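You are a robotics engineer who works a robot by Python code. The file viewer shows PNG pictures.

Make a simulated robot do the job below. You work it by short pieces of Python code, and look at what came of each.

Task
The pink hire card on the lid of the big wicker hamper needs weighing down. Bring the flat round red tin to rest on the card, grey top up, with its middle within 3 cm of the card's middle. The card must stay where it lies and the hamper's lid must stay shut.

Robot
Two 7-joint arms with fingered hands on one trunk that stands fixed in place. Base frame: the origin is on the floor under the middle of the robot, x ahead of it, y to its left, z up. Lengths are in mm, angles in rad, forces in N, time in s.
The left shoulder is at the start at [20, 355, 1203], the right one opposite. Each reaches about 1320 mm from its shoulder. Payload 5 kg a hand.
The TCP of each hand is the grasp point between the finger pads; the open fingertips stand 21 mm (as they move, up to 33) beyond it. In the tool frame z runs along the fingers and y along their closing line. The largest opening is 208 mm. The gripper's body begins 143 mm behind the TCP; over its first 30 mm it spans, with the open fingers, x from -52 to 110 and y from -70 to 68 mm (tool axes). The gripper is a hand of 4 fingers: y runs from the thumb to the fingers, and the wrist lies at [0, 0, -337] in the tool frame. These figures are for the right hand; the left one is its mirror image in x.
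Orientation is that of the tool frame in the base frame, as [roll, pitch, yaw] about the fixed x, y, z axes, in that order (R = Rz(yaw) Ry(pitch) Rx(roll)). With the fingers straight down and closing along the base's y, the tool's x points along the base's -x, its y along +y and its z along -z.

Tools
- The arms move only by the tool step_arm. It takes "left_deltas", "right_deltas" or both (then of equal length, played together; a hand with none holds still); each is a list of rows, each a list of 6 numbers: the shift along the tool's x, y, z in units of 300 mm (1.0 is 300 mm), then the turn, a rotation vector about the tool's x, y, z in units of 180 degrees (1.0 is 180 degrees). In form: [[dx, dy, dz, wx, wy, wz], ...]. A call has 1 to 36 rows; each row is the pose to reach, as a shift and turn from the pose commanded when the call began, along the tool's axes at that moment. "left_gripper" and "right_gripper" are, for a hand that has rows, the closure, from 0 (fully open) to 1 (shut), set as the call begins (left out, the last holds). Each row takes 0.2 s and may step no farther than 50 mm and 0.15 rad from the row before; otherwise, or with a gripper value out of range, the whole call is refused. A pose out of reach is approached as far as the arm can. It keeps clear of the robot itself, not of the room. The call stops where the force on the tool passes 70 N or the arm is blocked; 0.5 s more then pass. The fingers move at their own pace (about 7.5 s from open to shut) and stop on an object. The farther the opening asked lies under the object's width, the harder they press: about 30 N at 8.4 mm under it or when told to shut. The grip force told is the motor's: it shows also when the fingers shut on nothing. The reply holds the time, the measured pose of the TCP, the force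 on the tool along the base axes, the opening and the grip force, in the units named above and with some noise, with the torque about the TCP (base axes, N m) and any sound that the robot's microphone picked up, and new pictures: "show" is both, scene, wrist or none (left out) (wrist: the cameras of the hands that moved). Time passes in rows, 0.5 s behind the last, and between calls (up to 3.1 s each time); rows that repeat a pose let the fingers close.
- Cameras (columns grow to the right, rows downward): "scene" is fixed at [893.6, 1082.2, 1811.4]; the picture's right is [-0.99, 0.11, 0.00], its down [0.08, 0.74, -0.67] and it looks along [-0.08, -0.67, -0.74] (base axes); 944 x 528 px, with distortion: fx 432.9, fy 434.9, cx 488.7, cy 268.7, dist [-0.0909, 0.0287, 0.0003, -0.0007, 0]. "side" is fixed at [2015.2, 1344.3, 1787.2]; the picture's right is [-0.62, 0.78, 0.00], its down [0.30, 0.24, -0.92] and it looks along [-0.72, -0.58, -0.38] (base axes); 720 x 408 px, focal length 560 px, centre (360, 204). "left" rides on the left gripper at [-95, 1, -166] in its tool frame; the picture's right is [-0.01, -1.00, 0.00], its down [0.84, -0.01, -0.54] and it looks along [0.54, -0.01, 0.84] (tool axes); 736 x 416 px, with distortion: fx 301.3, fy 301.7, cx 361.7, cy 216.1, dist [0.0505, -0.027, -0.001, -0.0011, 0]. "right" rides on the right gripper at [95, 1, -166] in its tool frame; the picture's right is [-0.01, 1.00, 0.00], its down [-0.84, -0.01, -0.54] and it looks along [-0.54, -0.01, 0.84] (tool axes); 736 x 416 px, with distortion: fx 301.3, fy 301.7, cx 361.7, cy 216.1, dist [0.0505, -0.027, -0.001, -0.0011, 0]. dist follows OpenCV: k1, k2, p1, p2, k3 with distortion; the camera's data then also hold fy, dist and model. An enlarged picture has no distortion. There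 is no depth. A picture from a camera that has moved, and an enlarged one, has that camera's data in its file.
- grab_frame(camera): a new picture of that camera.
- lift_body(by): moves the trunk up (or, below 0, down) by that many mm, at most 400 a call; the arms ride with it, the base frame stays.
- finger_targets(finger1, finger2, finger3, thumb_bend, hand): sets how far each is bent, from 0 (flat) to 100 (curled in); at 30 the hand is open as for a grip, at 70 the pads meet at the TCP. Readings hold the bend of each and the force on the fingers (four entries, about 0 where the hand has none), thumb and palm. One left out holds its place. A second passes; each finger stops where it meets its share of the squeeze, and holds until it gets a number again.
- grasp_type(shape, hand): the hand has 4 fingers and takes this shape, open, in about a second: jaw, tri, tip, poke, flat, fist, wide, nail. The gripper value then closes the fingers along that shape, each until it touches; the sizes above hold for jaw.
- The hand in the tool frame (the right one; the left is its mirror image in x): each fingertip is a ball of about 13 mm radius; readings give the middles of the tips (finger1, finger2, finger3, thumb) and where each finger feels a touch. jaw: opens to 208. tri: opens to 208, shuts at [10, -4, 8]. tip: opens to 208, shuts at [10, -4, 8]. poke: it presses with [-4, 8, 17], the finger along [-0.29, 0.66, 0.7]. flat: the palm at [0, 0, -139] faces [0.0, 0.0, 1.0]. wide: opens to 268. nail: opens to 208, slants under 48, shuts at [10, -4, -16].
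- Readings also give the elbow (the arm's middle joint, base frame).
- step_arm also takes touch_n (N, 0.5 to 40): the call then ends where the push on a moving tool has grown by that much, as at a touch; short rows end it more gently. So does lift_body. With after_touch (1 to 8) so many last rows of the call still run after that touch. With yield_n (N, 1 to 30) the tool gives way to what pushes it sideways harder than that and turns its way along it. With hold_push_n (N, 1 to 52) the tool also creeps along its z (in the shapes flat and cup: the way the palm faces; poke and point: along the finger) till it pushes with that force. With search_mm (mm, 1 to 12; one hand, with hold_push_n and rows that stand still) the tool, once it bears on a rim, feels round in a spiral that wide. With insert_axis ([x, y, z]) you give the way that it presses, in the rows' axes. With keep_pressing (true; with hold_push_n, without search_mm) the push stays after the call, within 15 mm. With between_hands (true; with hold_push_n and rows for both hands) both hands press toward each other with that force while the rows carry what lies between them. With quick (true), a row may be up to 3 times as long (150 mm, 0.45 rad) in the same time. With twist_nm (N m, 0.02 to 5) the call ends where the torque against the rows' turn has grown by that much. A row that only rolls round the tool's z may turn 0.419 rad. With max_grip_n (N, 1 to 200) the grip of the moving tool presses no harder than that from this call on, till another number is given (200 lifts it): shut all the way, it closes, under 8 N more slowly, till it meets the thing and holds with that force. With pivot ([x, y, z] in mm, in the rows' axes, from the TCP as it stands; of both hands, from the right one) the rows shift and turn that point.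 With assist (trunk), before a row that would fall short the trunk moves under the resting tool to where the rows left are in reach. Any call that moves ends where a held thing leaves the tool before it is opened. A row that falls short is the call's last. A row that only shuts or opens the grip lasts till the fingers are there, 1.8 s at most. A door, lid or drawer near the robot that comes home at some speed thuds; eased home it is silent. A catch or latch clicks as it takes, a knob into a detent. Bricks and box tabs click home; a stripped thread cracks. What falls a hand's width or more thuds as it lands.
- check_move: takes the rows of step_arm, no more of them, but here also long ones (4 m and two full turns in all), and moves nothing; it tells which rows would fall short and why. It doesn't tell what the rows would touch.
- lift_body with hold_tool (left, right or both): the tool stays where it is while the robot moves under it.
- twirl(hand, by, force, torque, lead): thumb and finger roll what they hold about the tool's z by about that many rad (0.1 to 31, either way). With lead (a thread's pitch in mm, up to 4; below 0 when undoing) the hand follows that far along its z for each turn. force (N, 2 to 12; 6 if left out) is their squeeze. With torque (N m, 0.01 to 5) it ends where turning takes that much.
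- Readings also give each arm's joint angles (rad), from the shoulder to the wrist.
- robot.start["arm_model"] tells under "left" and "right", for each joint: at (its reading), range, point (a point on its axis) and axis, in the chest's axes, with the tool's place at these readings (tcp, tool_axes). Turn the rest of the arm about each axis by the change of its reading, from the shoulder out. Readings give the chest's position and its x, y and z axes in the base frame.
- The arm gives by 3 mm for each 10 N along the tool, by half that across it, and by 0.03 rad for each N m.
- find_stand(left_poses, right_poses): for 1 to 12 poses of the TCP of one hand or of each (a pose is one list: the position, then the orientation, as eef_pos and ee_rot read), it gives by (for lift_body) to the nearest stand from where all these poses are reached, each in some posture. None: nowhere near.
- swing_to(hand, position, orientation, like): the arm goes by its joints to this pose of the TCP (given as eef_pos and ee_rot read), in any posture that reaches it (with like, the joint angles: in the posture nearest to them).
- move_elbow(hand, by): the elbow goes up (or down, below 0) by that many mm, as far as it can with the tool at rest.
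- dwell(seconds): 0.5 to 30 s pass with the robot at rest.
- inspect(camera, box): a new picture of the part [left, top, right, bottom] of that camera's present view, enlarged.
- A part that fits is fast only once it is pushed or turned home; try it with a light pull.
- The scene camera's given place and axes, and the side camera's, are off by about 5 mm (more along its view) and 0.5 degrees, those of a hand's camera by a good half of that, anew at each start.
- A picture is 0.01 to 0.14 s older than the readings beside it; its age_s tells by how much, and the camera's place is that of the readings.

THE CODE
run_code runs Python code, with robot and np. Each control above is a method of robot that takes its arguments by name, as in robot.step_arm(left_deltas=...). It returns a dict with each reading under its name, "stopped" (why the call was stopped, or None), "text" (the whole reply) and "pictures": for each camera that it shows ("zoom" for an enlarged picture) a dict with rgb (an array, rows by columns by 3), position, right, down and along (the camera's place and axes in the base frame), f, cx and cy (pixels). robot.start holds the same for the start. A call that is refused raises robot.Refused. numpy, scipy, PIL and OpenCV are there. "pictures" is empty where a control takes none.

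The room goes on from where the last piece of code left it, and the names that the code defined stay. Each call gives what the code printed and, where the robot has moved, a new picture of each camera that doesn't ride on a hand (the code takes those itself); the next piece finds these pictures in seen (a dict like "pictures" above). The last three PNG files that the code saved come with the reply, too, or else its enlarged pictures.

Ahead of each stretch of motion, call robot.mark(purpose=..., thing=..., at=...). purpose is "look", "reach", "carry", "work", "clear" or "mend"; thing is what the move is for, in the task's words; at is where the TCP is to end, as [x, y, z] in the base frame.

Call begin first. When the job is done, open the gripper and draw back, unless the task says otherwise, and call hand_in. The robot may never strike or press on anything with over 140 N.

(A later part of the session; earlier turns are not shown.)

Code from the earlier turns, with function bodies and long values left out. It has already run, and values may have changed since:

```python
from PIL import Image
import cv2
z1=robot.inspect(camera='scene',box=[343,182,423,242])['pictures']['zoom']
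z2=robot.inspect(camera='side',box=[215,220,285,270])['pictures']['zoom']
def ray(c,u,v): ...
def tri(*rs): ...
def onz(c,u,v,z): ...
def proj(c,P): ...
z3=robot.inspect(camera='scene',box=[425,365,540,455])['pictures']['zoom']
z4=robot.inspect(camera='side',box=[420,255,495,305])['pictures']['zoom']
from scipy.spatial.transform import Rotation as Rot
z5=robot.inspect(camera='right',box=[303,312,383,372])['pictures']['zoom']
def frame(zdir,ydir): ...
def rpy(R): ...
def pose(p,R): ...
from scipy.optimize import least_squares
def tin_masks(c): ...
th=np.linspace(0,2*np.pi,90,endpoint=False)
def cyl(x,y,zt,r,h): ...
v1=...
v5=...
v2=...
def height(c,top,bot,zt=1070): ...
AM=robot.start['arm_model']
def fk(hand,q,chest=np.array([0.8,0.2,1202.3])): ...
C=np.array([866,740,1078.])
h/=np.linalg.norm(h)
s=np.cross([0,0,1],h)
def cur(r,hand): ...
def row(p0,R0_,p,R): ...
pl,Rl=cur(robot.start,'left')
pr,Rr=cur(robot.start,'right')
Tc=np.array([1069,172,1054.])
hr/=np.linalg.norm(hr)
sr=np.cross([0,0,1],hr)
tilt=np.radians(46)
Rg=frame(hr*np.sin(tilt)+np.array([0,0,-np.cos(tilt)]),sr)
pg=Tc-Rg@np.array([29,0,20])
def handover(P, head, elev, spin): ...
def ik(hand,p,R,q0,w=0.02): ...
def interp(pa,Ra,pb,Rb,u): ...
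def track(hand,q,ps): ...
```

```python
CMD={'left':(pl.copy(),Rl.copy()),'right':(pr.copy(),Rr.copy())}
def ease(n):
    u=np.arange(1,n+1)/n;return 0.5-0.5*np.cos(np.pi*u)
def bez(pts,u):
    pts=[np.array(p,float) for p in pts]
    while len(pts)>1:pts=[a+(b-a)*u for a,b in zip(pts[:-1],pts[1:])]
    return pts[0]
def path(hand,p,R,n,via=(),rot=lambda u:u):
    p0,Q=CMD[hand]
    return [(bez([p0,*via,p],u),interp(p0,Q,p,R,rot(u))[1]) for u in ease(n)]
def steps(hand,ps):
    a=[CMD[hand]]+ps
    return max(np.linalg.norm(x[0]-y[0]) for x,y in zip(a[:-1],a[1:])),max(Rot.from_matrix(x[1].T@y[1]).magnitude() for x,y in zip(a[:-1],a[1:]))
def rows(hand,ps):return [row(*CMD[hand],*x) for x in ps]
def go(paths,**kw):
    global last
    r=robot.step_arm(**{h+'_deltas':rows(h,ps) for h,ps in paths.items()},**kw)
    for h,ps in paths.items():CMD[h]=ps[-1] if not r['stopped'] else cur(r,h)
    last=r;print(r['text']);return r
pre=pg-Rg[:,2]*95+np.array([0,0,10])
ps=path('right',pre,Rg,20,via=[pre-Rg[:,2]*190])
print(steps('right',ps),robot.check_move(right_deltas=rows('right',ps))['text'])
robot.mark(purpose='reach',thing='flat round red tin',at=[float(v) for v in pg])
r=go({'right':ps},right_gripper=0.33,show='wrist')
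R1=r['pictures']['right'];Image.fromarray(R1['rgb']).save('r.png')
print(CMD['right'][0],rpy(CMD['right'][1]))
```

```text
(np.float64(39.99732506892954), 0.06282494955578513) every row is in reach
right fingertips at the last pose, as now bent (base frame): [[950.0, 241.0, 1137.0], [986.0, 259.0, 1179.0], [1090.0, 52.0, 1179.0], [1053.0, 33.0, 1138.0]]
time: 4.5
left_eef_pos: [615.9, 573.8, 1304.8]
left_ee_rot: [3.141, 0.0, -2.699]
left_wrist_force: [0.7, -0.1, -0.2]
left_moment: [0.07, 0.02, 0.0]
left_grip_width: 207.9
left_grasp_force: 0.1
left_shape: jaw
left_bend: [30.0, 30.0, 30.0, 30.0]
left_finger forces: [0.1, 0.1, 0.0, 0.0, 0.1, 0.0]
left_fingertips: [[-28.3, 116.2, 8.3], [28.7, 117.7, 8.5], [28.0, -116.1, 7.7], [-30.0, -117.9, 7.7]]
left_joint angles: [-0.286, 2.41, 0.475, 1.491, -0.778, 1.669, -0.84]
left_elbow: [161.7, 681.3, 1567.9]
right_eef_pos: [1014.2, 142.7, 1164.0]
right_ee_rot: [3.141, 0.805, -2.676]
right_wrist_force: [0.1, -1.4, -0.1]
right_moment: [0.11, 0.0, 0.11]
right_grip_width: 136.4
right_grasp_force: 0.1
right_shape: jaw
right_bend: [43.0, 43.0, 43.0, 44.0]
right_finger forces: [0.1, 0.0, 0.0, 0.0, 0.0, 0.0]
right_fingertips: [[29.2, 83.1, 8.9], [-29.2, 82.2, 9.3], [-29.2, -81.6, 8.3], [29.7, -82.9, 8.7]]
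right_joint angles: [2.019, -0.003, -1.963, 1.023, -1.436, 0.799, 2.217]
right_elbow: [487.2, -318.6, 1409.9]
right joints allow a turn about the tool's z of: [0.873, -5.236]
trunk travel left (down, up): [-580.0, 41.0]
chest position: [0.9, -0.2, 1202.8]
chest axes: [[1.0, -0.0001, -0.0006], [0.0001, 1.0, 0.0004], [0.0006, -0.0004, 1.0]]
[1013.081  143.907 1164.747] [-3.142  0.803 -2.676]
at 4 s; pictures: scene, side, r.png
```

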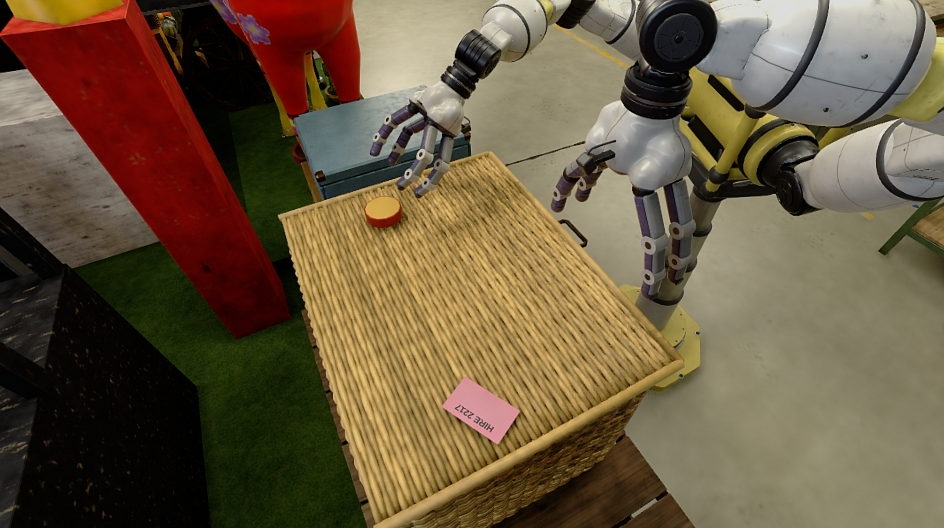

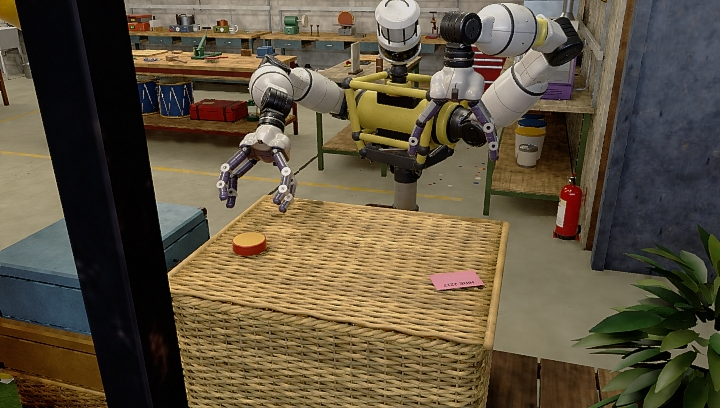

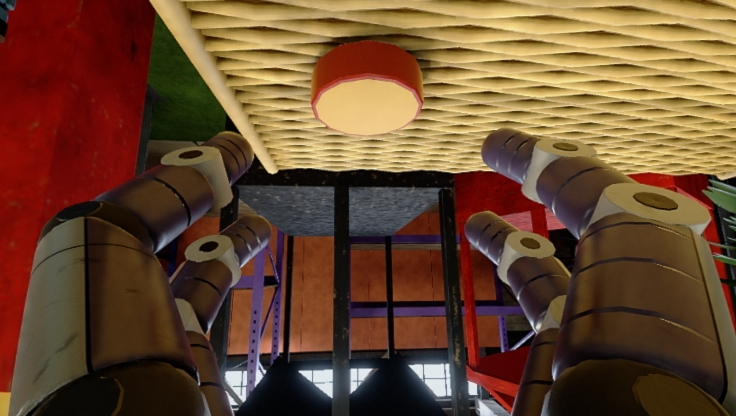

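```python
z6=robot.inspect(camera='right',box=[288,30,448,145])['pictures']['zoom']
Image.fromarray(z6['rgb']).save('a.png')
def tips(r,hand):
    p,R=cur(r,hand);return p+np.array(r[hand+'_fingertips'])@R.T
def draw_tips(c,P,name,extra=None):
    im=c['rgb'].copy()
    for X in P:
        d=X-c['position'];d/=np.linalg.norm(d);F=frame(d,c['down'])
        cv2.polylines(im,[(proj(c,X+13*(np.outer(np.cos(th),F[:,0])+np.outer(np.sin(th),F[:,1])))*16).astype(np.int32)],True,(0,255,0),1,cv2.LINE_AA,4)
    if extra is not None:
        for u in proj(c,extra):cv2.circle(im,(int(round(u[0])),int(round(u[1]))),1,(0,255,255),-1)
    Image.fromarray(im).save(name)
z7=robot.inspect(camera='scene',box=[330,120,470,240])['pictures']['zoom']
z8=robot.inspect(camera='side',box=[200,165,320,265])['pictures']['zoom']
draw_tips(z7,tips(last,'right'),'b.png');draw_tips(z8,tips(last,'right'),'c.png')
```

```text
at 4 s; pictures: a.png, b.png, c.png
```

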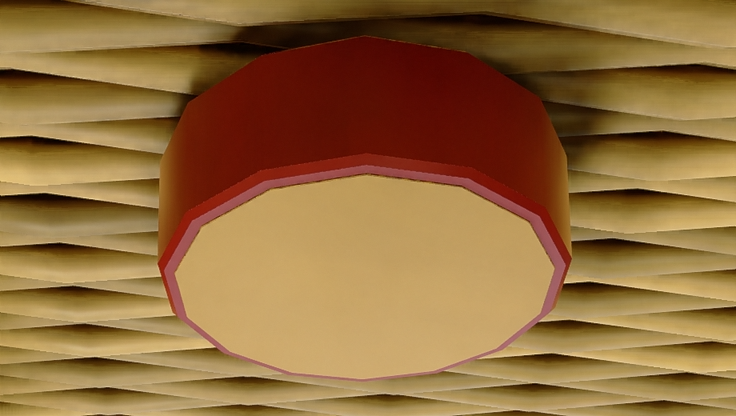

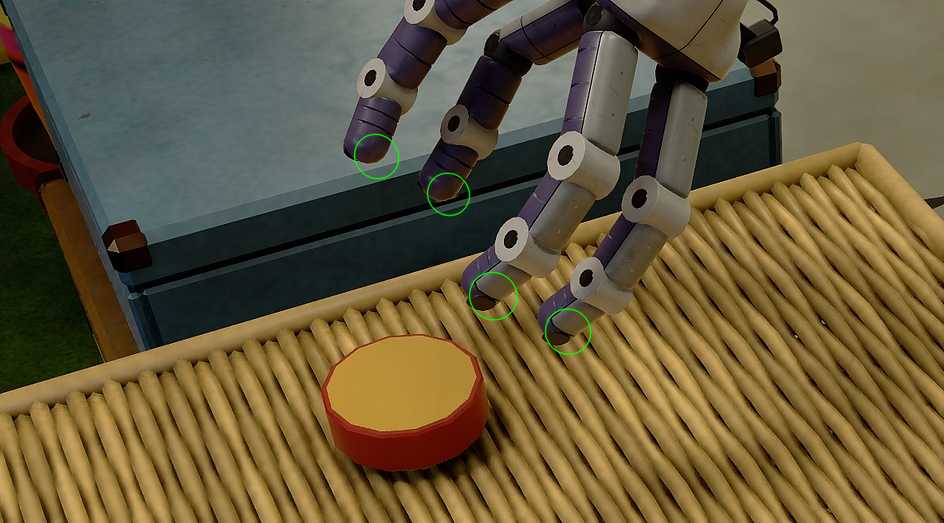

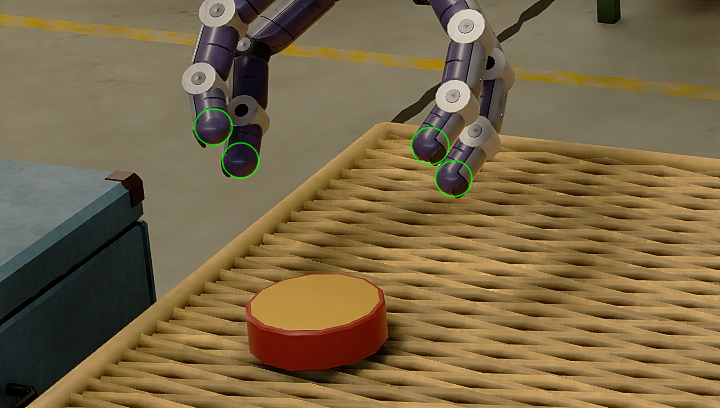

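```python
d_obs=ray(z7,492-8,296-12)[1];d_true=ray(z7,492,296)[1]
Rfix=Rot.from_rotvec(np.cross(d_obs,d_true)).as_matrix()
def fixs(c):
    c=dict(c)
    for k in ('right','down','along'):c[k]=Rfix@c[k]
    return c
v6=[(368,175),(462,188),(530,222),(555,266),(541,311),(500,348),(438,371),(363,379),(291,373),(229,351),(187,316),(175,273),(202,227),(272,189)]
rs=[]
for c,v in ((fixs(z1),v1),(z2,v2),(z5,v5),(z6,v6)):
    P=np.array([onz(c,*u,1067) for u in v]);m=P.mean(0);print(m,np.linalg.norm(P-m,axis=1).mean(),np.linalg.norm(P-m,axis=1).std())
    d=m-c['position'];rs.append((c['position'],d/np.linalg.norm(d)))
print(np.degrees(np.arctan2((P-m)[:,1],(P-m)[:,0])))
print(tri(*rs),tri(rs[0],rs[1]),tri(rs[0],rs[3]),tri(rs[1],rs[3]))
print(height(z6,(367,165),(365,36),1067),np.linalg.norm(onz(z6,158,265,1065)-onz(z6,572,259,1065)))
cs=[]
for a,b in [((375,66),(122,164)),((686,266),(491,124)),((560,460),(581,242)),((239,239),(196,285))]:
    X,e=tri(ray(fixs(z3),*a),ray(z4,*b));cs.append(X);print(X,e)
print(np.mean(cs,0))
z9=robot.inspect(camera='right',box=[150,30,610,290])['pictures']['zoom']
draw_tips(z9,tips(last,'right'),'a.png')
```

```text
[1069.876  172.085 1067.   ] 46.26717512092512 0.36012195337560143
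[1071.294  174.982 1067.   ] 45.98140363067775 0.6712455035961371
[1057.051  173.392 1067.   ] 45.01890376034145 0.37231846690485876
[1068.317  174.401 1067.   ] 45.37187392667106 0.3449875484488412
[-153.579 -179.352  154.984  130.368  104.549   78.675   53.395   26.511
    0.514  -25.484  -51.227  -76.04  -101.399 -127.752]
(array([1068.192,  174.091, 1065.344]), [3.007406337750992, 1.8869776411313866, 5.601555826309793, 1.5739085630258052]) (array([1069.769,  172.478, 1066.343]), [0.7676449088247296, 0.7676449088243215]) (array([1068.955,  174.013, 1067.622]), [0.9719063085648433, 0.9719063085646503]) (array([1070.234,  174.689, 1066.265]), [0.6974201439495502, 0.6974201439493982])
(np.float64(29.645524187578758), array([1025.435,  152.815, 1067.   ])) 96.46965432560265
[ 889.542  675.125 1044.421] [0.017148322909730538, 0.017148322909574725]
[ 795.349  758.283 1046.876] [0.3180763719615755, 0.3180763719615068]
[ 843.664  815.007 1046.104] [0.23041493938695287, 0.23041493938677263]
[ 938.503  732.416 1044.342] [0.49984000515688715, 0.4998400051568181]
[ 866.765  745.208 1045.436]
at 4 s; pictures: a.png
```

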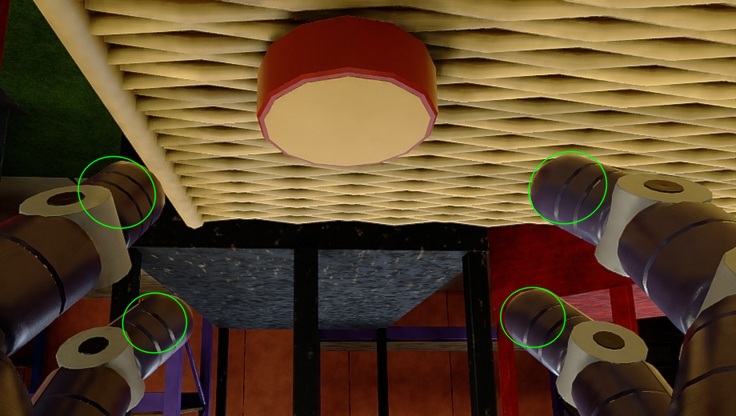

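```python
Tc=np.array([1069.7,173.3,1052.8])
CMD['right']=(CMD['right'][0]+np.array([0.9,-0.9,-0.6]),CMD['right'][1])
pg=Tc-Rg@np.array([29.2,0,8.6])
ps=path('right',pg,Rg,9)
r=go({'right':ps},right_gripper=0.42,show='wrist')
print(tips(r,'right'))
Image.fromarray(r['pictures']['right']['rgb']).save('a.png')
z7=robot.inspect(camera='scene',box=[330,160,440,245])['pictures']['zoom']
z8=robot.inspect(camera='side',box=[200,200,300,270])['pictures']['zoom']
draw_tips(fixs(z7),tips(last,'right'),'b.png');draw_tips(z8,tips(last,'right'),'c.png')
```

```text
time: 6.8
left_eef_pos: [615.8, 574.3, 1304.7]
left_ee_rot: [3.141, 0.0, -2.699]
left_wrist_force: [-0.4, 0.1, -0.5]
left_moment: [0.0, 0.0, 0.01]
left_grip_width: 207.9
left_grasp_force: 0.1
left_shape: jaw
left_bend: [30.0, 30.0, 30.0, 30.0]
left_finger forces: [0.0, 0.0, 0.0, 0.0, 0.0, 0.1]
left_fingertips: [[-28.3, 116.2, 8.3], [28.7, 117.7, 8.5], [28.0, -116.1, 7.7], [-30.0, -117.9, 7.7]]
left_joint angles: [-0.286, 2.41, 0.475, 1.491, -0.778, 1.669, -0.84]
left_elbow: [161.7, 681.3, 1567.9]
right_eef_pos: [1082.5, 181.4, 1081.2]
right_ee_rot: [-3.139, 0.799, -2.676]
right_wrist_force: [-1.0, -2.3, -0.8]
right_moment: [-0.04, 0.0, -0.11]
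right_grip_width: 120.3
right_grasp_force: 0.1
right_shape: jaw
right_bend: [47.0, 47.0, 47.0, 47.0]
right_finger forces: [0.0, 0.1, 0.0, 0.1, 1.4, 0.1]
right_fingertips: [[29.5, 72.0, 8.8], [-28.9, 72.2, 9.0], [-29.2, -72.1, 9.5], [29.7, -73.2, 8.7]]
right_touch: [-, -, -, [22.6, -70.5, 15.8]]
right_joint angles: [1.822, -0.183, -1.932, 0.632, -1.401, 0.787, 1.998]
right_elbow: [502.5, -226.8, 1312.4]
right joints allow a turn about the tool's z of: [1.047, -4.887]
trunk travel left (down, up): [-580.0, 41.0]
chest position: [0.8, 0.2, 1202.8]
chest axes: [[1.0, -0.0001, -0.0006], [0.0001, 1.0, 0.0], [0.0006, 0.0, 1.0]]
[[1037.557  239.37  1053.791]
 [1073.99   257.898 1095.504]
 [1139.041  129.092 1095.631]
 [1102.314  109.411 1053.98 ]]
at 7 s; pictures: scene, side, a.png, b.png, c.png
```

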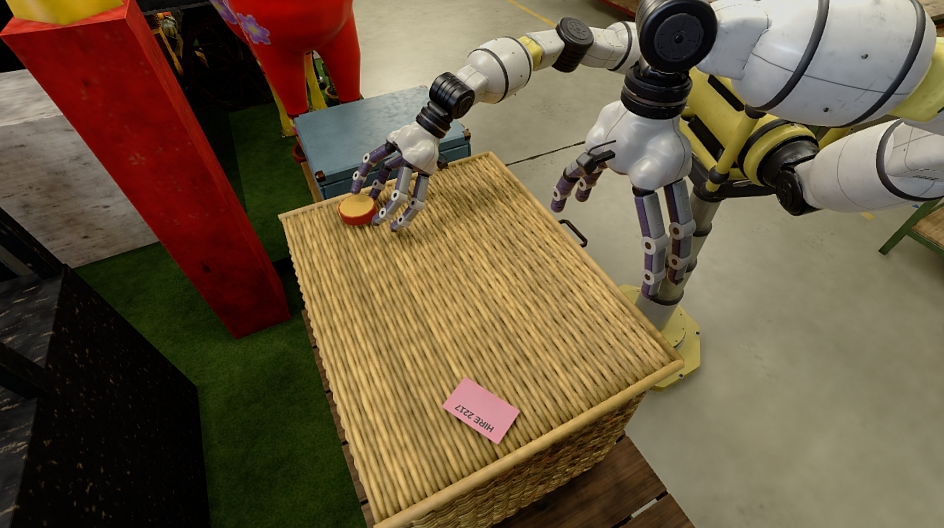

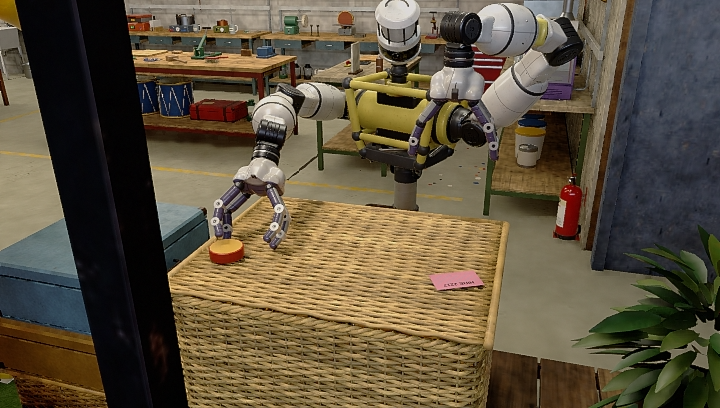

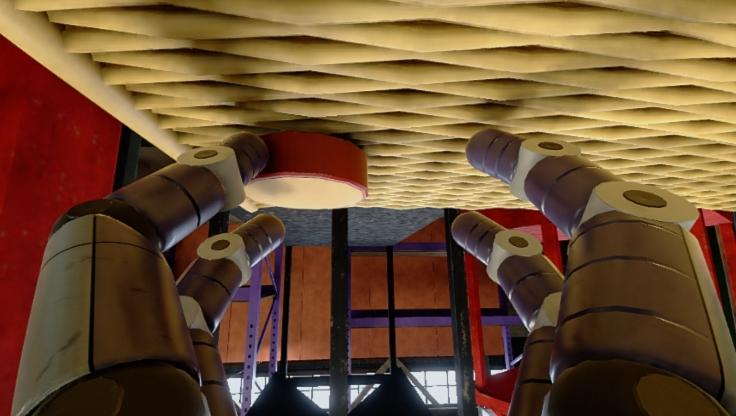

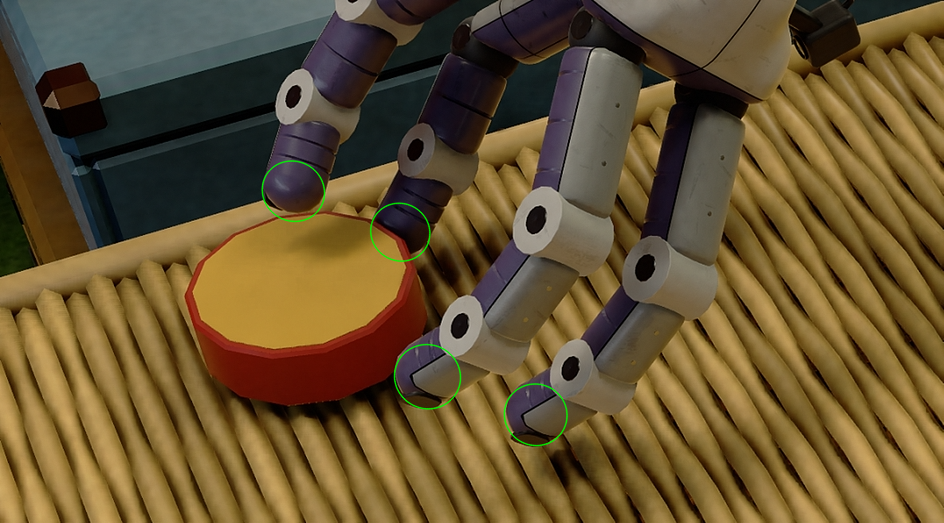

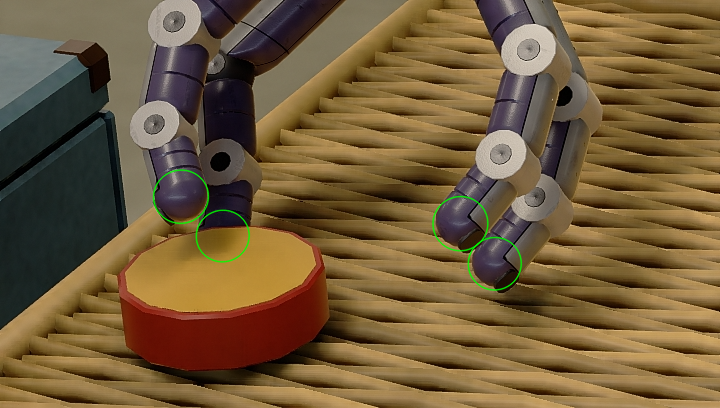

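```python
print(tri(ray(fixs(z7),301,280),ray(z8,221,269)))
z6=robot.inspect(camera='right',box=[215,110,395,225])['pictures']['zoom']
z7=robot.inspect(camera='scene',box=[322,180,402,240])['pictures']['zoom']
z8=robot.inspect(camera='side',box=[192,225,262,275])['pictures']['zoom']
for c,n in ((z6,'a'),(z7,'b'),(z8,'c')):Image.fromarray(c['rgb']).save(n+'.png')
```

```text
(array([1139.744,  155.371, 1065.582]), [1.2220959626155756, 1.2220959626152266])
at 7 s; pictures: a.png, b.png, c.png
```

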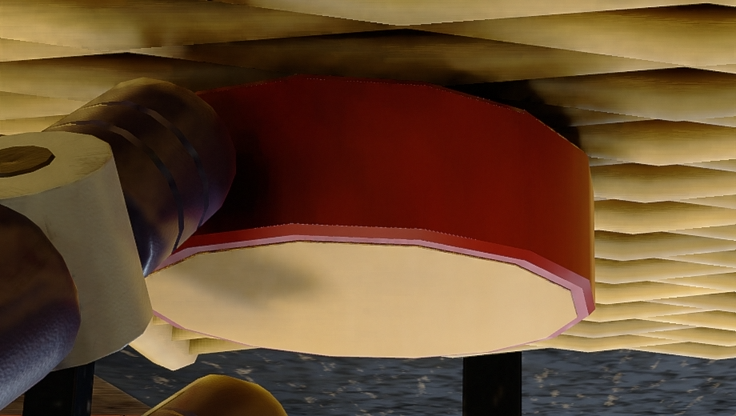

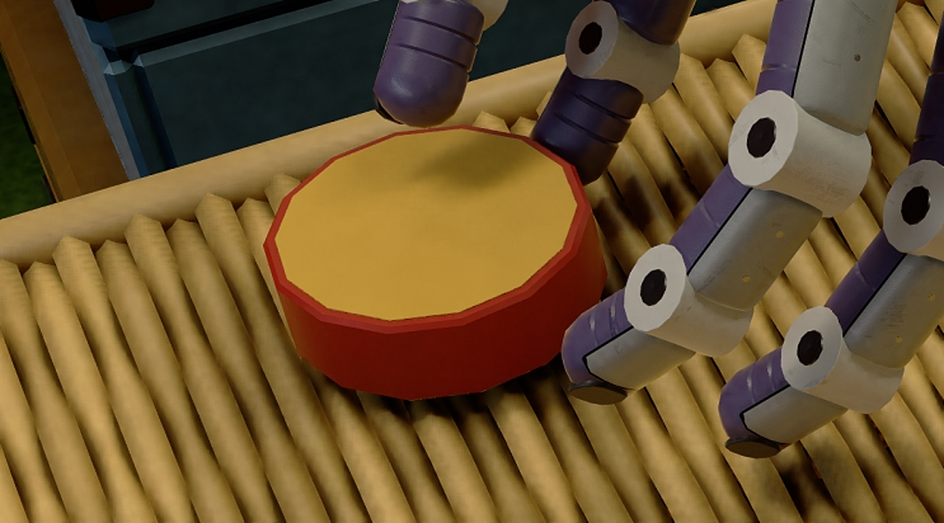

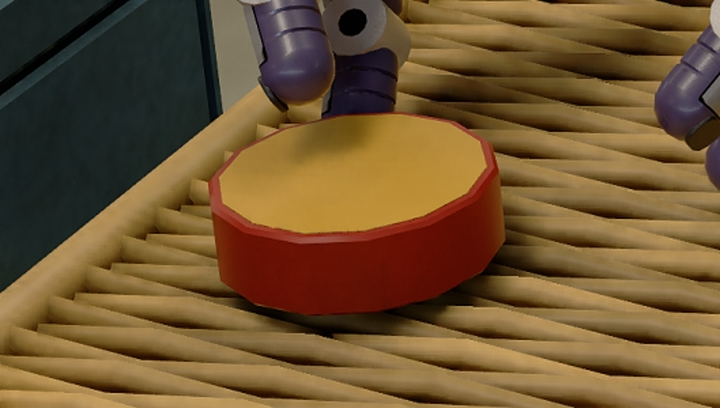

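```python
v7=[(275,242),(291,197),(335,159),(397,135),(463,129),(523,141),(564,167),(578,206),(564,251),(522,290),(460,314),(390,320),(327,308),(286,281)]
P=np.array([onz(fixs(z7),*u,1066.5) for u in v7]);m=P.mean(0);print(m,np.degrees(np.arctan2((P-m)[:,1],(P-m)[:,0])))
print(onz(z8,353,172,1066.5))
P6=np.array([onz(z6,*u,1066.5) for u in [(297,241),(414,245),(515,264),(570,290),(578,316)]]);print(P6)
s=least_squares(lambda c:np.linalg.norm(P6[:,:2]-c,axis=1)-45.6,m[:2]);print(s.x,s.fun)
Tc=np.array([1139.5,155.5,1052.5])
for t in (55,56,57,58,60):
    a=np.radians(t);R=frame(hr*np.sin(a)+np.array([0,0,-np.cos(a)]),sr)
    p=Tc-R@np.array([29.4,0,8.7])
    print(t,p,np.linalg.norm(p-337*R[:,2]-[20,-355,1203]),'cam z',(p+R@[110,0,-143])[2],robot.check_move(right_deltas=rows('right',[(p,R)]))['text'].split('\n')[0])
# lid's right rim
for u in [(100,235),(300,178),(520,95)]:
    X=onz(fixs(z7),*u,1036);print(X,(X-Tc)@sr,(X-Tc)@hr)
```

```text
[1140.294  154.738 1066.5  ] [   4.98   -21.977  -47.853  -73.468  -98.96  -125.363 -150.414 -176.155
  157.01   131.723  107.078   80.957   54.359   29.715]
[1141.58   158.797 1066.5  ]
[[1096.583  134.518 1066.5  ]
 [1090.503  153.274 1066.5  ]
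 [1093.263  173.395 1066.5  ]
 [1104.287  189.936 1066.5  ]
 [1121.4    200.174 1066.5  ]]
[1135.995  157.128] [-0.163  0.055  0.123  0.026 -0.147]
55 [1148.2    159.871 1081.573] 967.0008861961818 cam z 1073.487890624761 every row is in reach
56 [1147.746  159.642 1081.739] 962.837683162257 cam z 1070.509135108576 every row is in reach
57 [1147.288  159.413 1081.895] 958.772348319702 cam z 1067.5248938353784 every row is in reach
58 [1146.829  159.182 1082.043] 954.8073778868318 cam z 1064.5360758339693 every row is in reach
60 [1145.903  158.717 1082.311] 947.1883834956532 cam z 1058.5483524549743 every row is in reach
[1254.348  111.119 1036.   ] -91.21504013366977 82.70221062796612
[1193.691   89.021 1036.   ] -83.73100680708048 18.580351664243263
[1125.423   52.874 1036.   ] -85.38416117594349 -58.64960615610737
at 7 s; pictures: scene, side
```

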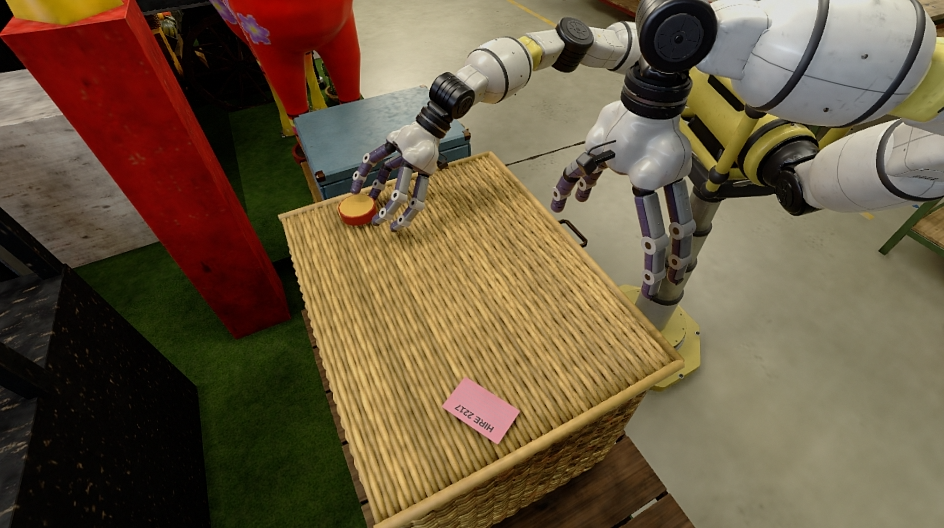

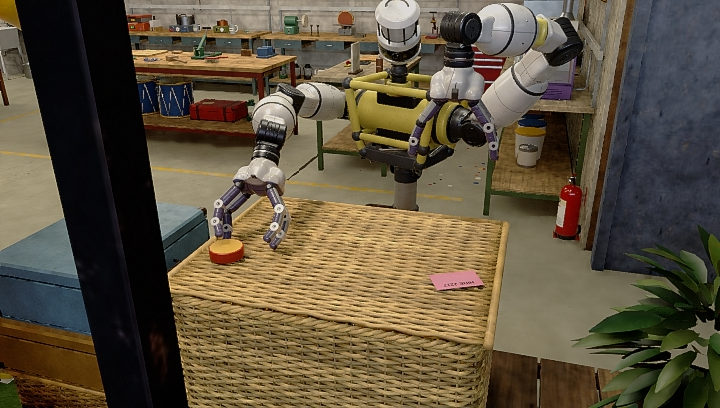

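```python
Tc=np.array([1139.0,156.0,1052.5]);tilt=np.radians(57);G=np.array([29.4,0,8.7])
Rg=frame(hr*np.sin(tilt)+np.array([0,0,-np.cos(tilt)]),sr);pg=Tc-Rg@G
p0,Q=CMD['right'];g0=p0+Q@G
ps=[]
for u in ease(11):
    g=bez([g0,Tc-68*hr+14*sr+[0,0,2],Tc-55*hr-1*sr+[0,0,2],Tc],u);R=interp(p0,Q,pg,Rg,u)[1]
    ps.append((g-R@G,R))
print([round(np.linalg.norm((p+R@G-73*sr-Tc)[:2]),1) for p,R in ps])
ck=robot.check_move(right_deltas=rows('right',ps))['text'];print(ck)
assert ck.startswith('every')
robot.mark(purpose='mend',thing='flat round red tin',at=[float(v) for v in pg])
r=go({'right':ps},show='wrist')
print(tips(r,'right'))
Image.fromarray(r['pictures']['right']['rgb']).save('a.png')
z7=robot.inspect(camera='scene',box=[305,160,415,245])['pictures']['zoom']
z8=robot.inspect(camera='side',box=[180,205,280,275])['pictures']['zoom']
ring=cyl(*Tc[:2],1066.5,46,0)[::3]
draw_tips(fixs(z7),tips(last,'right'),'b.png',ring);draw_tips(z8,tips(last,'right'),'c.png',ring)
```

```text
[np.float64(61.9), np.float64(66.3), np.float64(72.2), np.float64(77.7), np.float64(81.2), np.float64(81.5), np.float64(79.3), np.float64(76.2), np.float64(74.0), np.float64(73.1), np.float64(73.0)]
every row is in reach
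right fingertips at the last pose, as now bent (base frame): [[1107.0, 221.0, 1053.0], [1135.0, 235.0, 1102.0], [1200.0, 107.0, 1102.0], [1172.0, 91.0, 1053.0]]
time: 9.4
left_eef_pos: [616.0, 574.4, 1304.5]
left_ee_rot: [3.141, 0.0, -2.699]
left_wrist_force: [-0.2, 0.0, -0.1]
left_moment: [-0.02, 0.0, -0.02]
left_grip_width: 207.9
left_grasp_force: 0.1
left_shape: jaw
left_bend: [30.0, 30.0, 30.0, 30.0]
left_finger forces: [0.0, 0.1, 0.1, 0.1, 0.0, 0.1]
left_fingertips: [[-28.3, 116.2, 8.3], [28.7, 117.7, 8.5], [28.0, -116.1, 7.7], [-30.0, -117.9, 7.7]]
left_joint angles: [-0.286, 2.41, 0.475, 1.489, -0.778, 1.67, -0.84]
left_elbow: [161.7, 681.3, 1567.9]
right_eef_pos: [1146.2, 160.4, 1081.6]
right_ee_rot: [3.132, 0.99, -2.683]
right_wrist_force: [-0.1, -0.3, -0.6]
right_moment: [0.01, -0.01, -0.03]
right_grip_width: 120.2
right_grasp_force: 0.0
right_shape: jaw
right_bend: [47.0, 47.0, 47.0, 47.0]
right_finger forces: [0.0, 0.0, 0.0, 0.0, 0.1, 0.0]
right_fingertips: [[29.5, 72.0, 8.8], [-28.9, 72.2, 9.0], [-29.1, -73.9, 8.9], [29.7, -73.2, 8.7]]
right_joint angles: [1.765, -0.157, -1.976, 0.592, -1.464, 0.548, 2.012]
right_elbow: [511.7, -241.3, 1282.7]
right joints allow a turn about the tool's z of: [1.047, -4.887]
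trunk travel left (down, up): [-580.0, 41.0]
chest position: [0.9, 0.3, 1202.3]
chest axes: [[1.0, -0.0001, -0.0007], [0.0001, 1.0, -0.0001], [0.0007, 0.0001, 1.0]]
[[1105.856  220.869 1052.488]
 [1134.647  235.309 1101.203]
 [1200.395  104.84  1100.656]
 [1171.002   91.107 1051.611]]
at 9 s; pictures: scene, side, a.png, b.png, c.png
```

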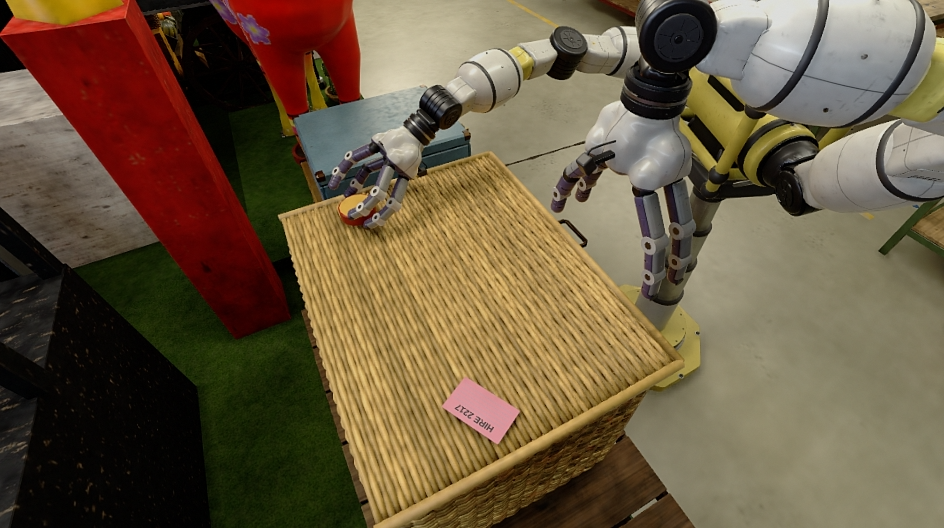

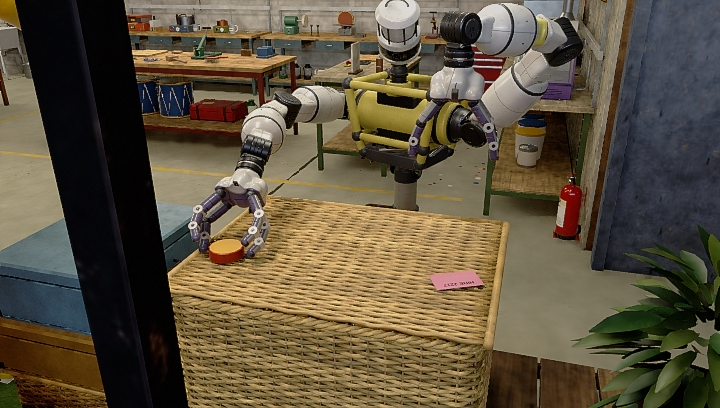

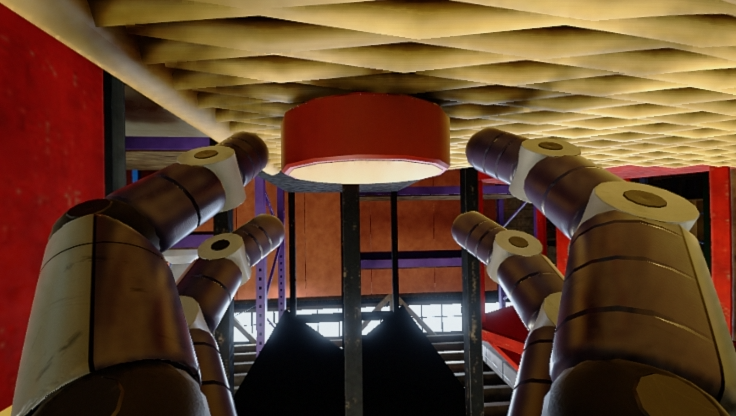

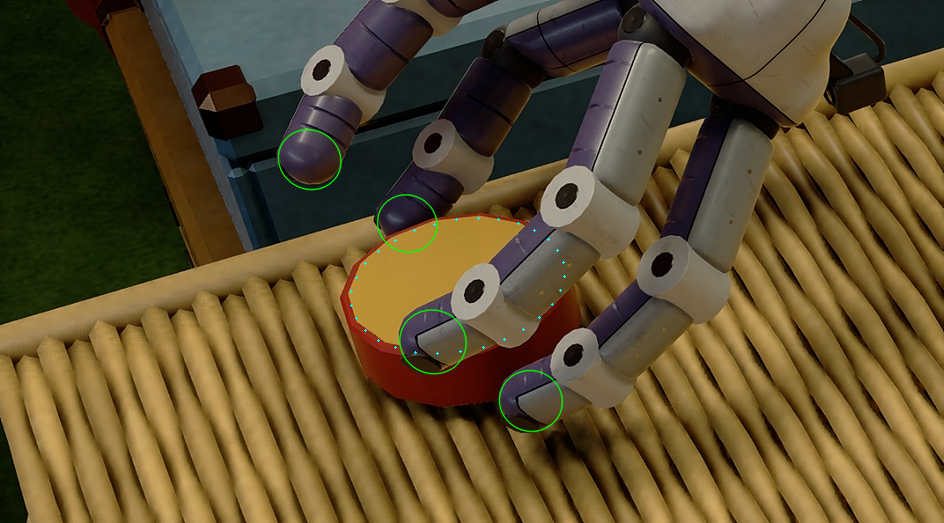

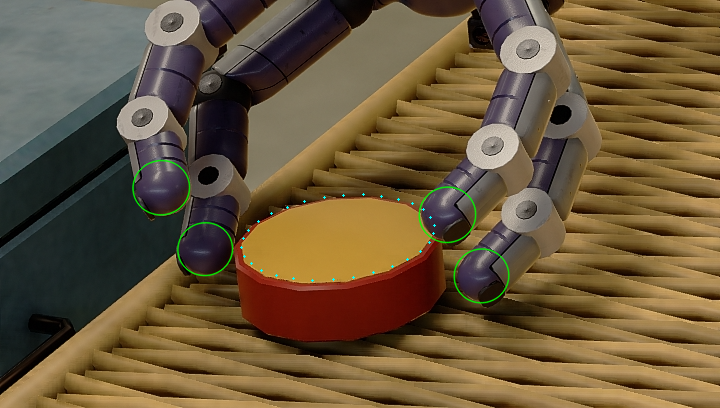

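```python
pg=pg+hr*2
robot.mark(purpose='reach',thing='flat round red tin',at=[float(v) for v in pg])
r=go({'right':[(pg,Rg)]*7},right_gripper=0.60,show='wrist')
print(tips(r,'right'))
Image.fromarray(r['pictures']['right']['rgb']).save('a.png')
z8=robot.inspect(camera='side',box=[180,205,280,275])['pictures']['zoom']
draw_tips(z8,tips(last,'right'),'c.png',ring)
```

```text
time: 11.2
left_eef_pos: [616.0, 574.3, 1304.6]
left_ee_rot: [3.141, 0.0, -2.699]
left_wrist_force: [0.3, 1.1, -0.1]
left_mean force: [-0.15, 0.09, -0.03]
left_moment: [0.0, -0.02, -0.01]
left_grip_width: 207.9
left_grasp_force: 0.1
left_shape: jaw
left_bend: [30.0, 30.0, 30.0, 30.0]
left_finger forces: [0.0, 0.0, 0.1, 0.0, 0.0, 0.0]
left_fingertips: [[-28.3, 116.2, 8.3], [28.7, 117.7, 8.5], [28.0, -116.1, 7.7], [-30.0, -117.9, 7.7]]
left_joint angles: [-0.286, 2.41, 0.475, 1.489, -0.778, 1.67, -0.84]
left_elbow: [161.7, 681.3, 1567.9]
right_eef_pos: [1149.3, 161.1, 1082.5]
right_ee_rot: [3.134, 0.994, -2.684]
right_wrist_force: [-0.5, -1.0, 0.7]
right_mean force: [0.27, -0.64, 0.09]
right_moment: [0.01, 0.01, 0.02]
right_grip_width: 85.9
right_grasp_force: 6.1
right_shape: jaw
right_bend: [52.0, 57.0, 57.0, 52.0]
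right_finger forces: [7.7, 0.0, 0.1, 0.1, 8.2, 0.0]
right_fingertips: [[28.4, 60.1, 8.9], [-28.7, 47.3, 7.0], [-28.5, -46.7, 6.8], [30.0, -59.4, 9.2]]
right_touch: [[30.6, 50.3, 8.3], -, -, [28.8, -49.0, 9.4]]
right_joint angles: [1.761, -0.164, -1.974, 0.578, -1.464, 0.546, 2.005]
right_elbow: [513.7, -238.8, 1282.5]
right joints allow a turn about the tool's z of: [1.047, -4.887]
trunk travel left (down, up): [-580.0, 41.0]
chest position: [1.0, 0.2, 1202.3]
chest axes: [[1.0, 0.0, -0.0008], [0.0, 1.0, 0.0], [0.0008, 0.0, 1.0]]
[[1115.174  211.36  1054.09 ]
 [1147.415  212.954 1102.935]
 [1189.231  128.768 1102.488]
 [1168.091  104.221 1052.091]]
at 11 s; pictures: scene, side, a.png, c.png
```

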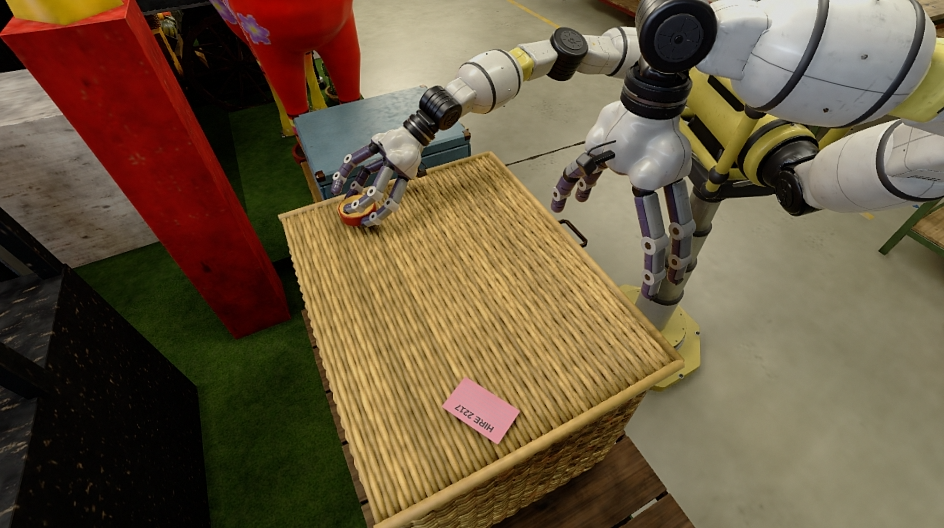

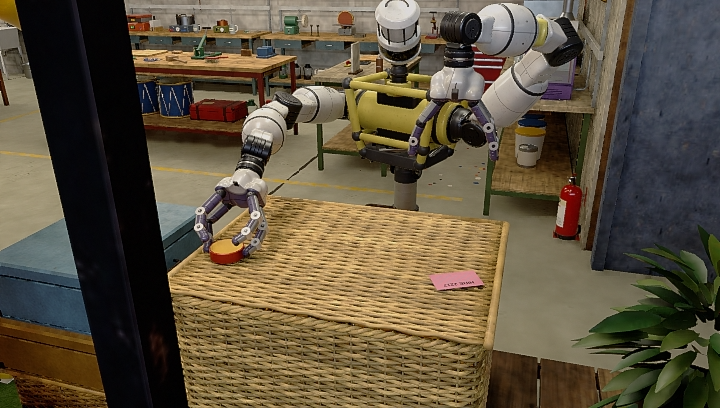

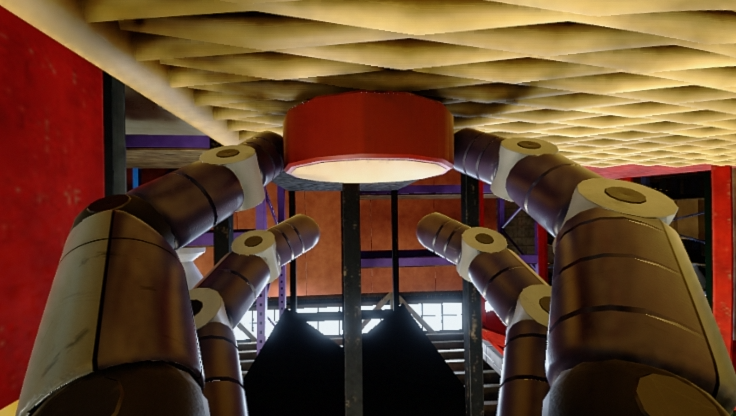

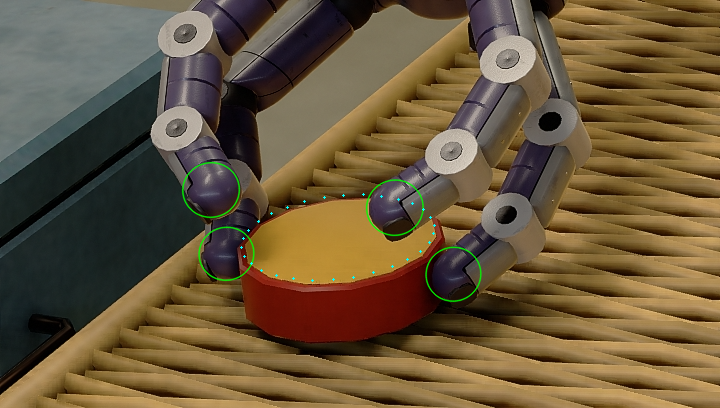

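```python
up=pg-hr*25+[0,0,55]
robot.mark(purpose='carry',thing='flat round red tin',at=[float(v) for v in up])
ps=[(pg,Rg)]*2+path('right',up,Rg,6,via=[pg+[0,0,30]])
r=go({'right':ps},right_gripper=0.66,show='wrist')
print(tips(r,'right'))
Image.fromarray(r['pictures']['right']['rgb']).save('a.png')
z8=robot.inspect(camera='side',box=[180,180,290,265])['pictures']['zoom']
draw_tips(z8,tips(last,'right'),'c.png')
```

```text
time: 13.5
left_eef_pos: [616.2, 574.5, 1304.3]
left_ee_rot: [3.141, 0.0, -2.699]
left_wrist_force: [-0.3, -0.3, 0.5]
left_moment: [-0.04, 0.02, 0.02]
left_grip_width: 207.9
left_grasp_force: 0.0
left_shape: jaw
left_bend: [30.0, 30.0, 30.0, 30.0]
left_finger forces: [0.0, 0.1, 0.0, 0.0, 0.0, 0.0]
left_fingertips: [[-28.3, 116.2, 8.3], [28.7, 117.7, 8.5], [28.0, -116.1, 7.7], [-30.0, -117.9, 7.7]]
left_joint angles: [-0.286, 2.41, 0.475, 1.489, -0.778, 1.67, -0.84]
left_elbow: [161.7, 681.3, 1567.9]
right_eef_pos: [1125.7, 151.4, 1137.0]
right_ee_rot: [3.136, 0.995, -2.682]
right_wrist_force: [0.7, -0.1, -3.3]
right_moment: [0.01, -0.04, 0.02]
right_grip_width: 76.8
right_grasp_force: 21.6
right_shape: jaw
right_bend: [52.0, 65.0, 65.0, 53.0]
right_finger forces: [22.3, 0.1, 0.0, 0.1, 22.2, 0.0]
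right_fingertips: [[28.4, 60.1, 8.9], [-29.3, 28.9, 3.9], [-28.9, -29.5, 4.0], [29.6, -57.6, 9.0]]
right_touch: [[30.8, 49.9, 7.9], -, -, [28.7, -47.5, 9.4]]
right_joint angles: [1.864, -0.094, -1.991, 0.738, -1.496, 0.574, 2.119]
right_elbow: [505.9, -277.3, 1331.8]
right joints allow a turn about the tool's z of: [0.873, -5.061]
trunk travel left (down, up): [-580.0, 41.0]
chest position: [1.2, 0.3, 1202.2]
chest axes: [[1.0, 0.0001, -0.0009], [-0.0001, 1.0, -0.0001], [0.0009, 0.0001, 1.0]]
[[1091.597  201.634 1108.516]
 [1129.98   185.788 1159.54 ]
 [1156.01   133.511 1158.972]
 [1143.79    96.142 1107.097]]
at 13 s; pictures: scene, side, a.png, c.png
```

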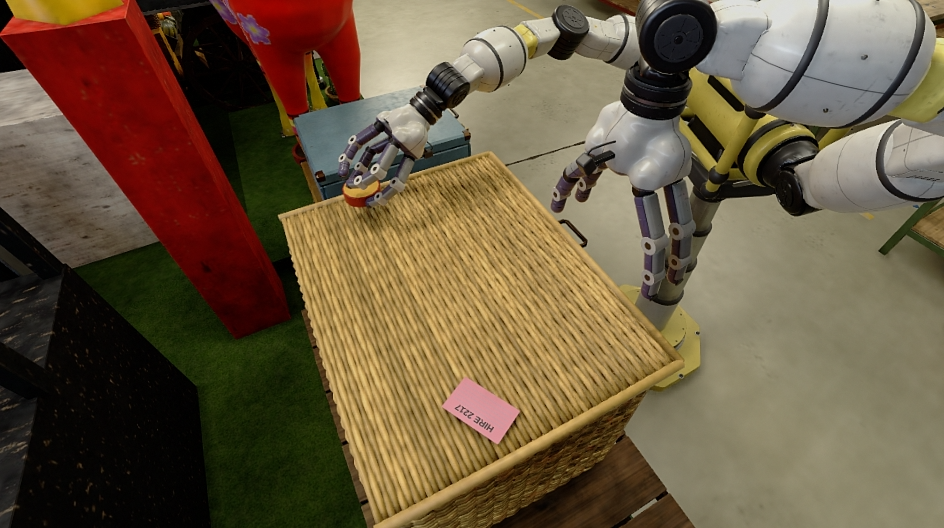

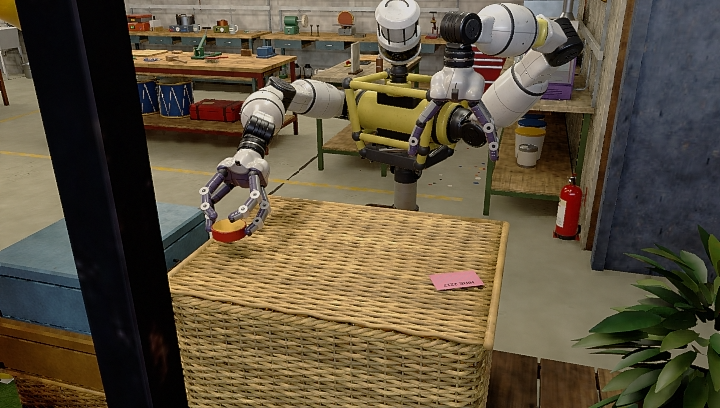

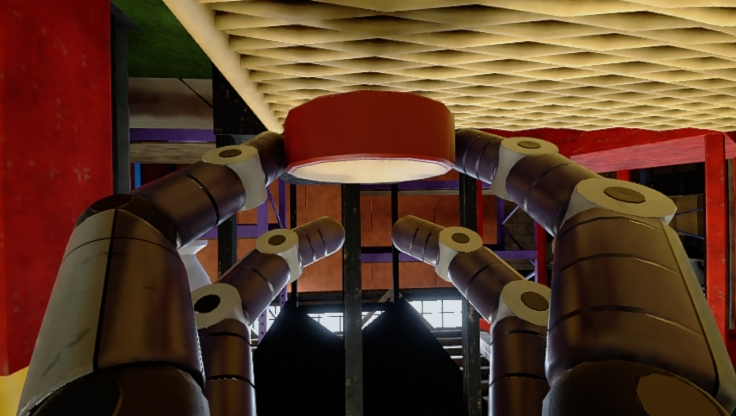

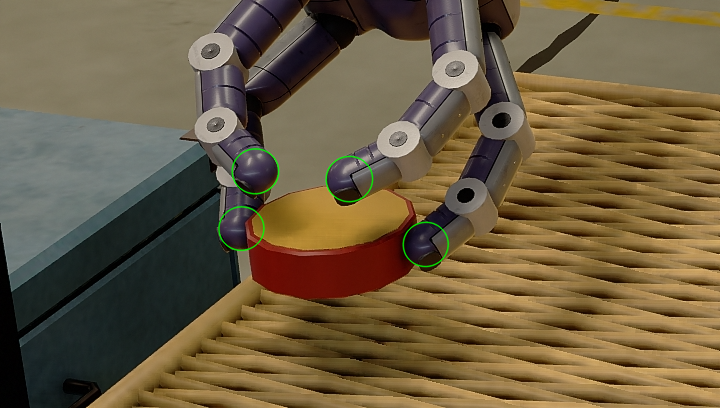

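```python
PH=np.array([830,290,1280.])
a,RR,b,RL,n=handover(PH,100,20,0)
G=np.array([29.2,1.2,8.8]);a=PH-RR@G
print(RR,a-337*RR[:,2],RL)
N=24
psR=path('right',a,RR,N,via=[CMD['right'][0]+[-110,10,110]])
preL=PH+n*105
psL=path('left',preL,RL,N,via=[preL+n*70+[-40,0,0]])
print(steps('right',psR),steps('left',psL))
print([round(np.linalg.norm(x[0]-y[0])) for x,y in zip(psR,psL)])
Rc=frame([0,0,-1],RL[:,1]);C=np.array([866.8,745.2,1066.])
extraL=[(PH+n*9,RL),(PH+n*80,RL),(C+[-10,-10,50],Rc),(C,Rc)]
ck=robot.check_move(right_deltas=rows('right',psR+[psR[-1]]*4),left_deltas=rows('left',psL+extraL))['text'];print(ck)
print(track('right',last['right_joint angles'],[CMD['right'],psR[N//2],psR[-1]]))
assert ck.startswith('every')
robot.mark(purpose='carry',thing='flat round red tin',at=[float(v) for v in a])
r=go({'right':psR,'left':psL},left_gripper=0.40,show='wrist')
Image.fromarray(r['pictures']['right']['rgb']).save('a.png');Image.fromarray(r['pictures']['left']['rgb']).save('b.png')
```

```text
[[-0.673  0.059  0.737]
 [ 0.682 -0.337  0.65 ]
 [ 0.287  0.94   0.186]] [ 594.712   45.854 1206.082] [[ 0.059 -0.985  0.163]
 [-0.337 -0.174 -0.925]
 [ 0.94   0.    -0.342]]
(np.float64(22.06722753386035), 0.1262595244606392) (np.float64(19.073555630842126), 0.1124428625803346)
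[682, 675, 663, 646, 625, 600, 572, 541, 507, 472, 436, 399, 362, 327, 293, 261, 232, 206, 184, 166, 152, 142, 136, 135]
every row is in reach
left fingertips at the last pose, as now bent (base frame): [[747.0, 754.0, 1057.0], [757.0, 697.0, 1057.0], [987.0, 737.0, 1057.0], [977.0, 794.0, 1057.0]]
right fingertips at the last pose, as now bent (base frame): [[833.0, 271.0, 1335.0], [867.0, 238.0, 1289.0], [864.0, 258.0, 1234.0], [826.0, 310.0, 1225.0]]
[(array([ 1.29,  0.14, -0.93,  1.39, -2.36,  0.74,  3.  ]), np.float64(0.0)), (array([ 0.64, -0.4 , -0.39,  1.68, -2.68,  0.67,  3.  ]), np.float64(0.318))]
time: 19.7
left_eef_pos: [813.6, 386.8, 1315.6]
left_ee_rot: [-3.133, -1.221, -1.412]
left_wrist_force: [-0.4, -0.7, 0.4]
left_moment: [0.01, 0.03, -0.01]
left_grip_width: 125.5
left_grasp_force: 0.1
left_shape: jaw
left_bend: [46.0, 46.0, 46.0, 46.0]
left_finger forces: [0.0, 0.0, 0.0, 0.0, 0.0, 0.0]
left_fingertips: [[-29.2, 74.2, 8.3], [28.2, 75.0, 8.8], [29.6, -74.9, 8.9], [-29.3, -74.6, 9.2]]
left_joint angles: [-0.77, 2.293, 0.651, 1.216, 0.201, 1.285, 0.049]
left_elbow: [286.5, 721.0, 1435.5]
right_eef_pos: [841.4, 264.3, 1268.9]
right_ee_rot: [1.379, -0.282, 2.345]
right_wrist_force: [0.5, 0.2, -3.7]
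right_moment: [-0.11, 0.01, -0.02]
right_grip_width: 76.1
right_grasp_force: 20.0
right_shape: jaw
right_bend: [52.0, 67.0, 67.0, 53.0]
right_finger forces: [23.1, 0.0, 0.0, 0.0, 26.6, 0.0]
right_fingertips: [[29.2, 59.1, 8.8], [-29.0, 25.2, 2.0], [-29.2, -25.3, 1.6], [29.6, -57.6, 9.0]]
right_touch: [[29.8, 50.2, 8.1], -, -, [29.0, -49.3, 8.5]]
right_joint angles: [1.92, 0.136, -1.953, 1.709, -0.265, -0.899, 2.512]
right_elbow: [503.9, -390.8, 1362.2]
left joints allow a turn about the tool's z of: [3.316, -3.142]
right joints allow a turn about the tool's z of: [2.443, -1.571]
trunk travel left (down, up): [-580.0, 41.0]
chest position: [1.3, 0.1, 1200.7]
chest axes: [[1.0, -0.0001, -0.0009], [0.0001, 1.0, 0.0], [0.0009, 0.0, 1.0]]
at 20 s; pictures: scene, side, a.png, b.png
```

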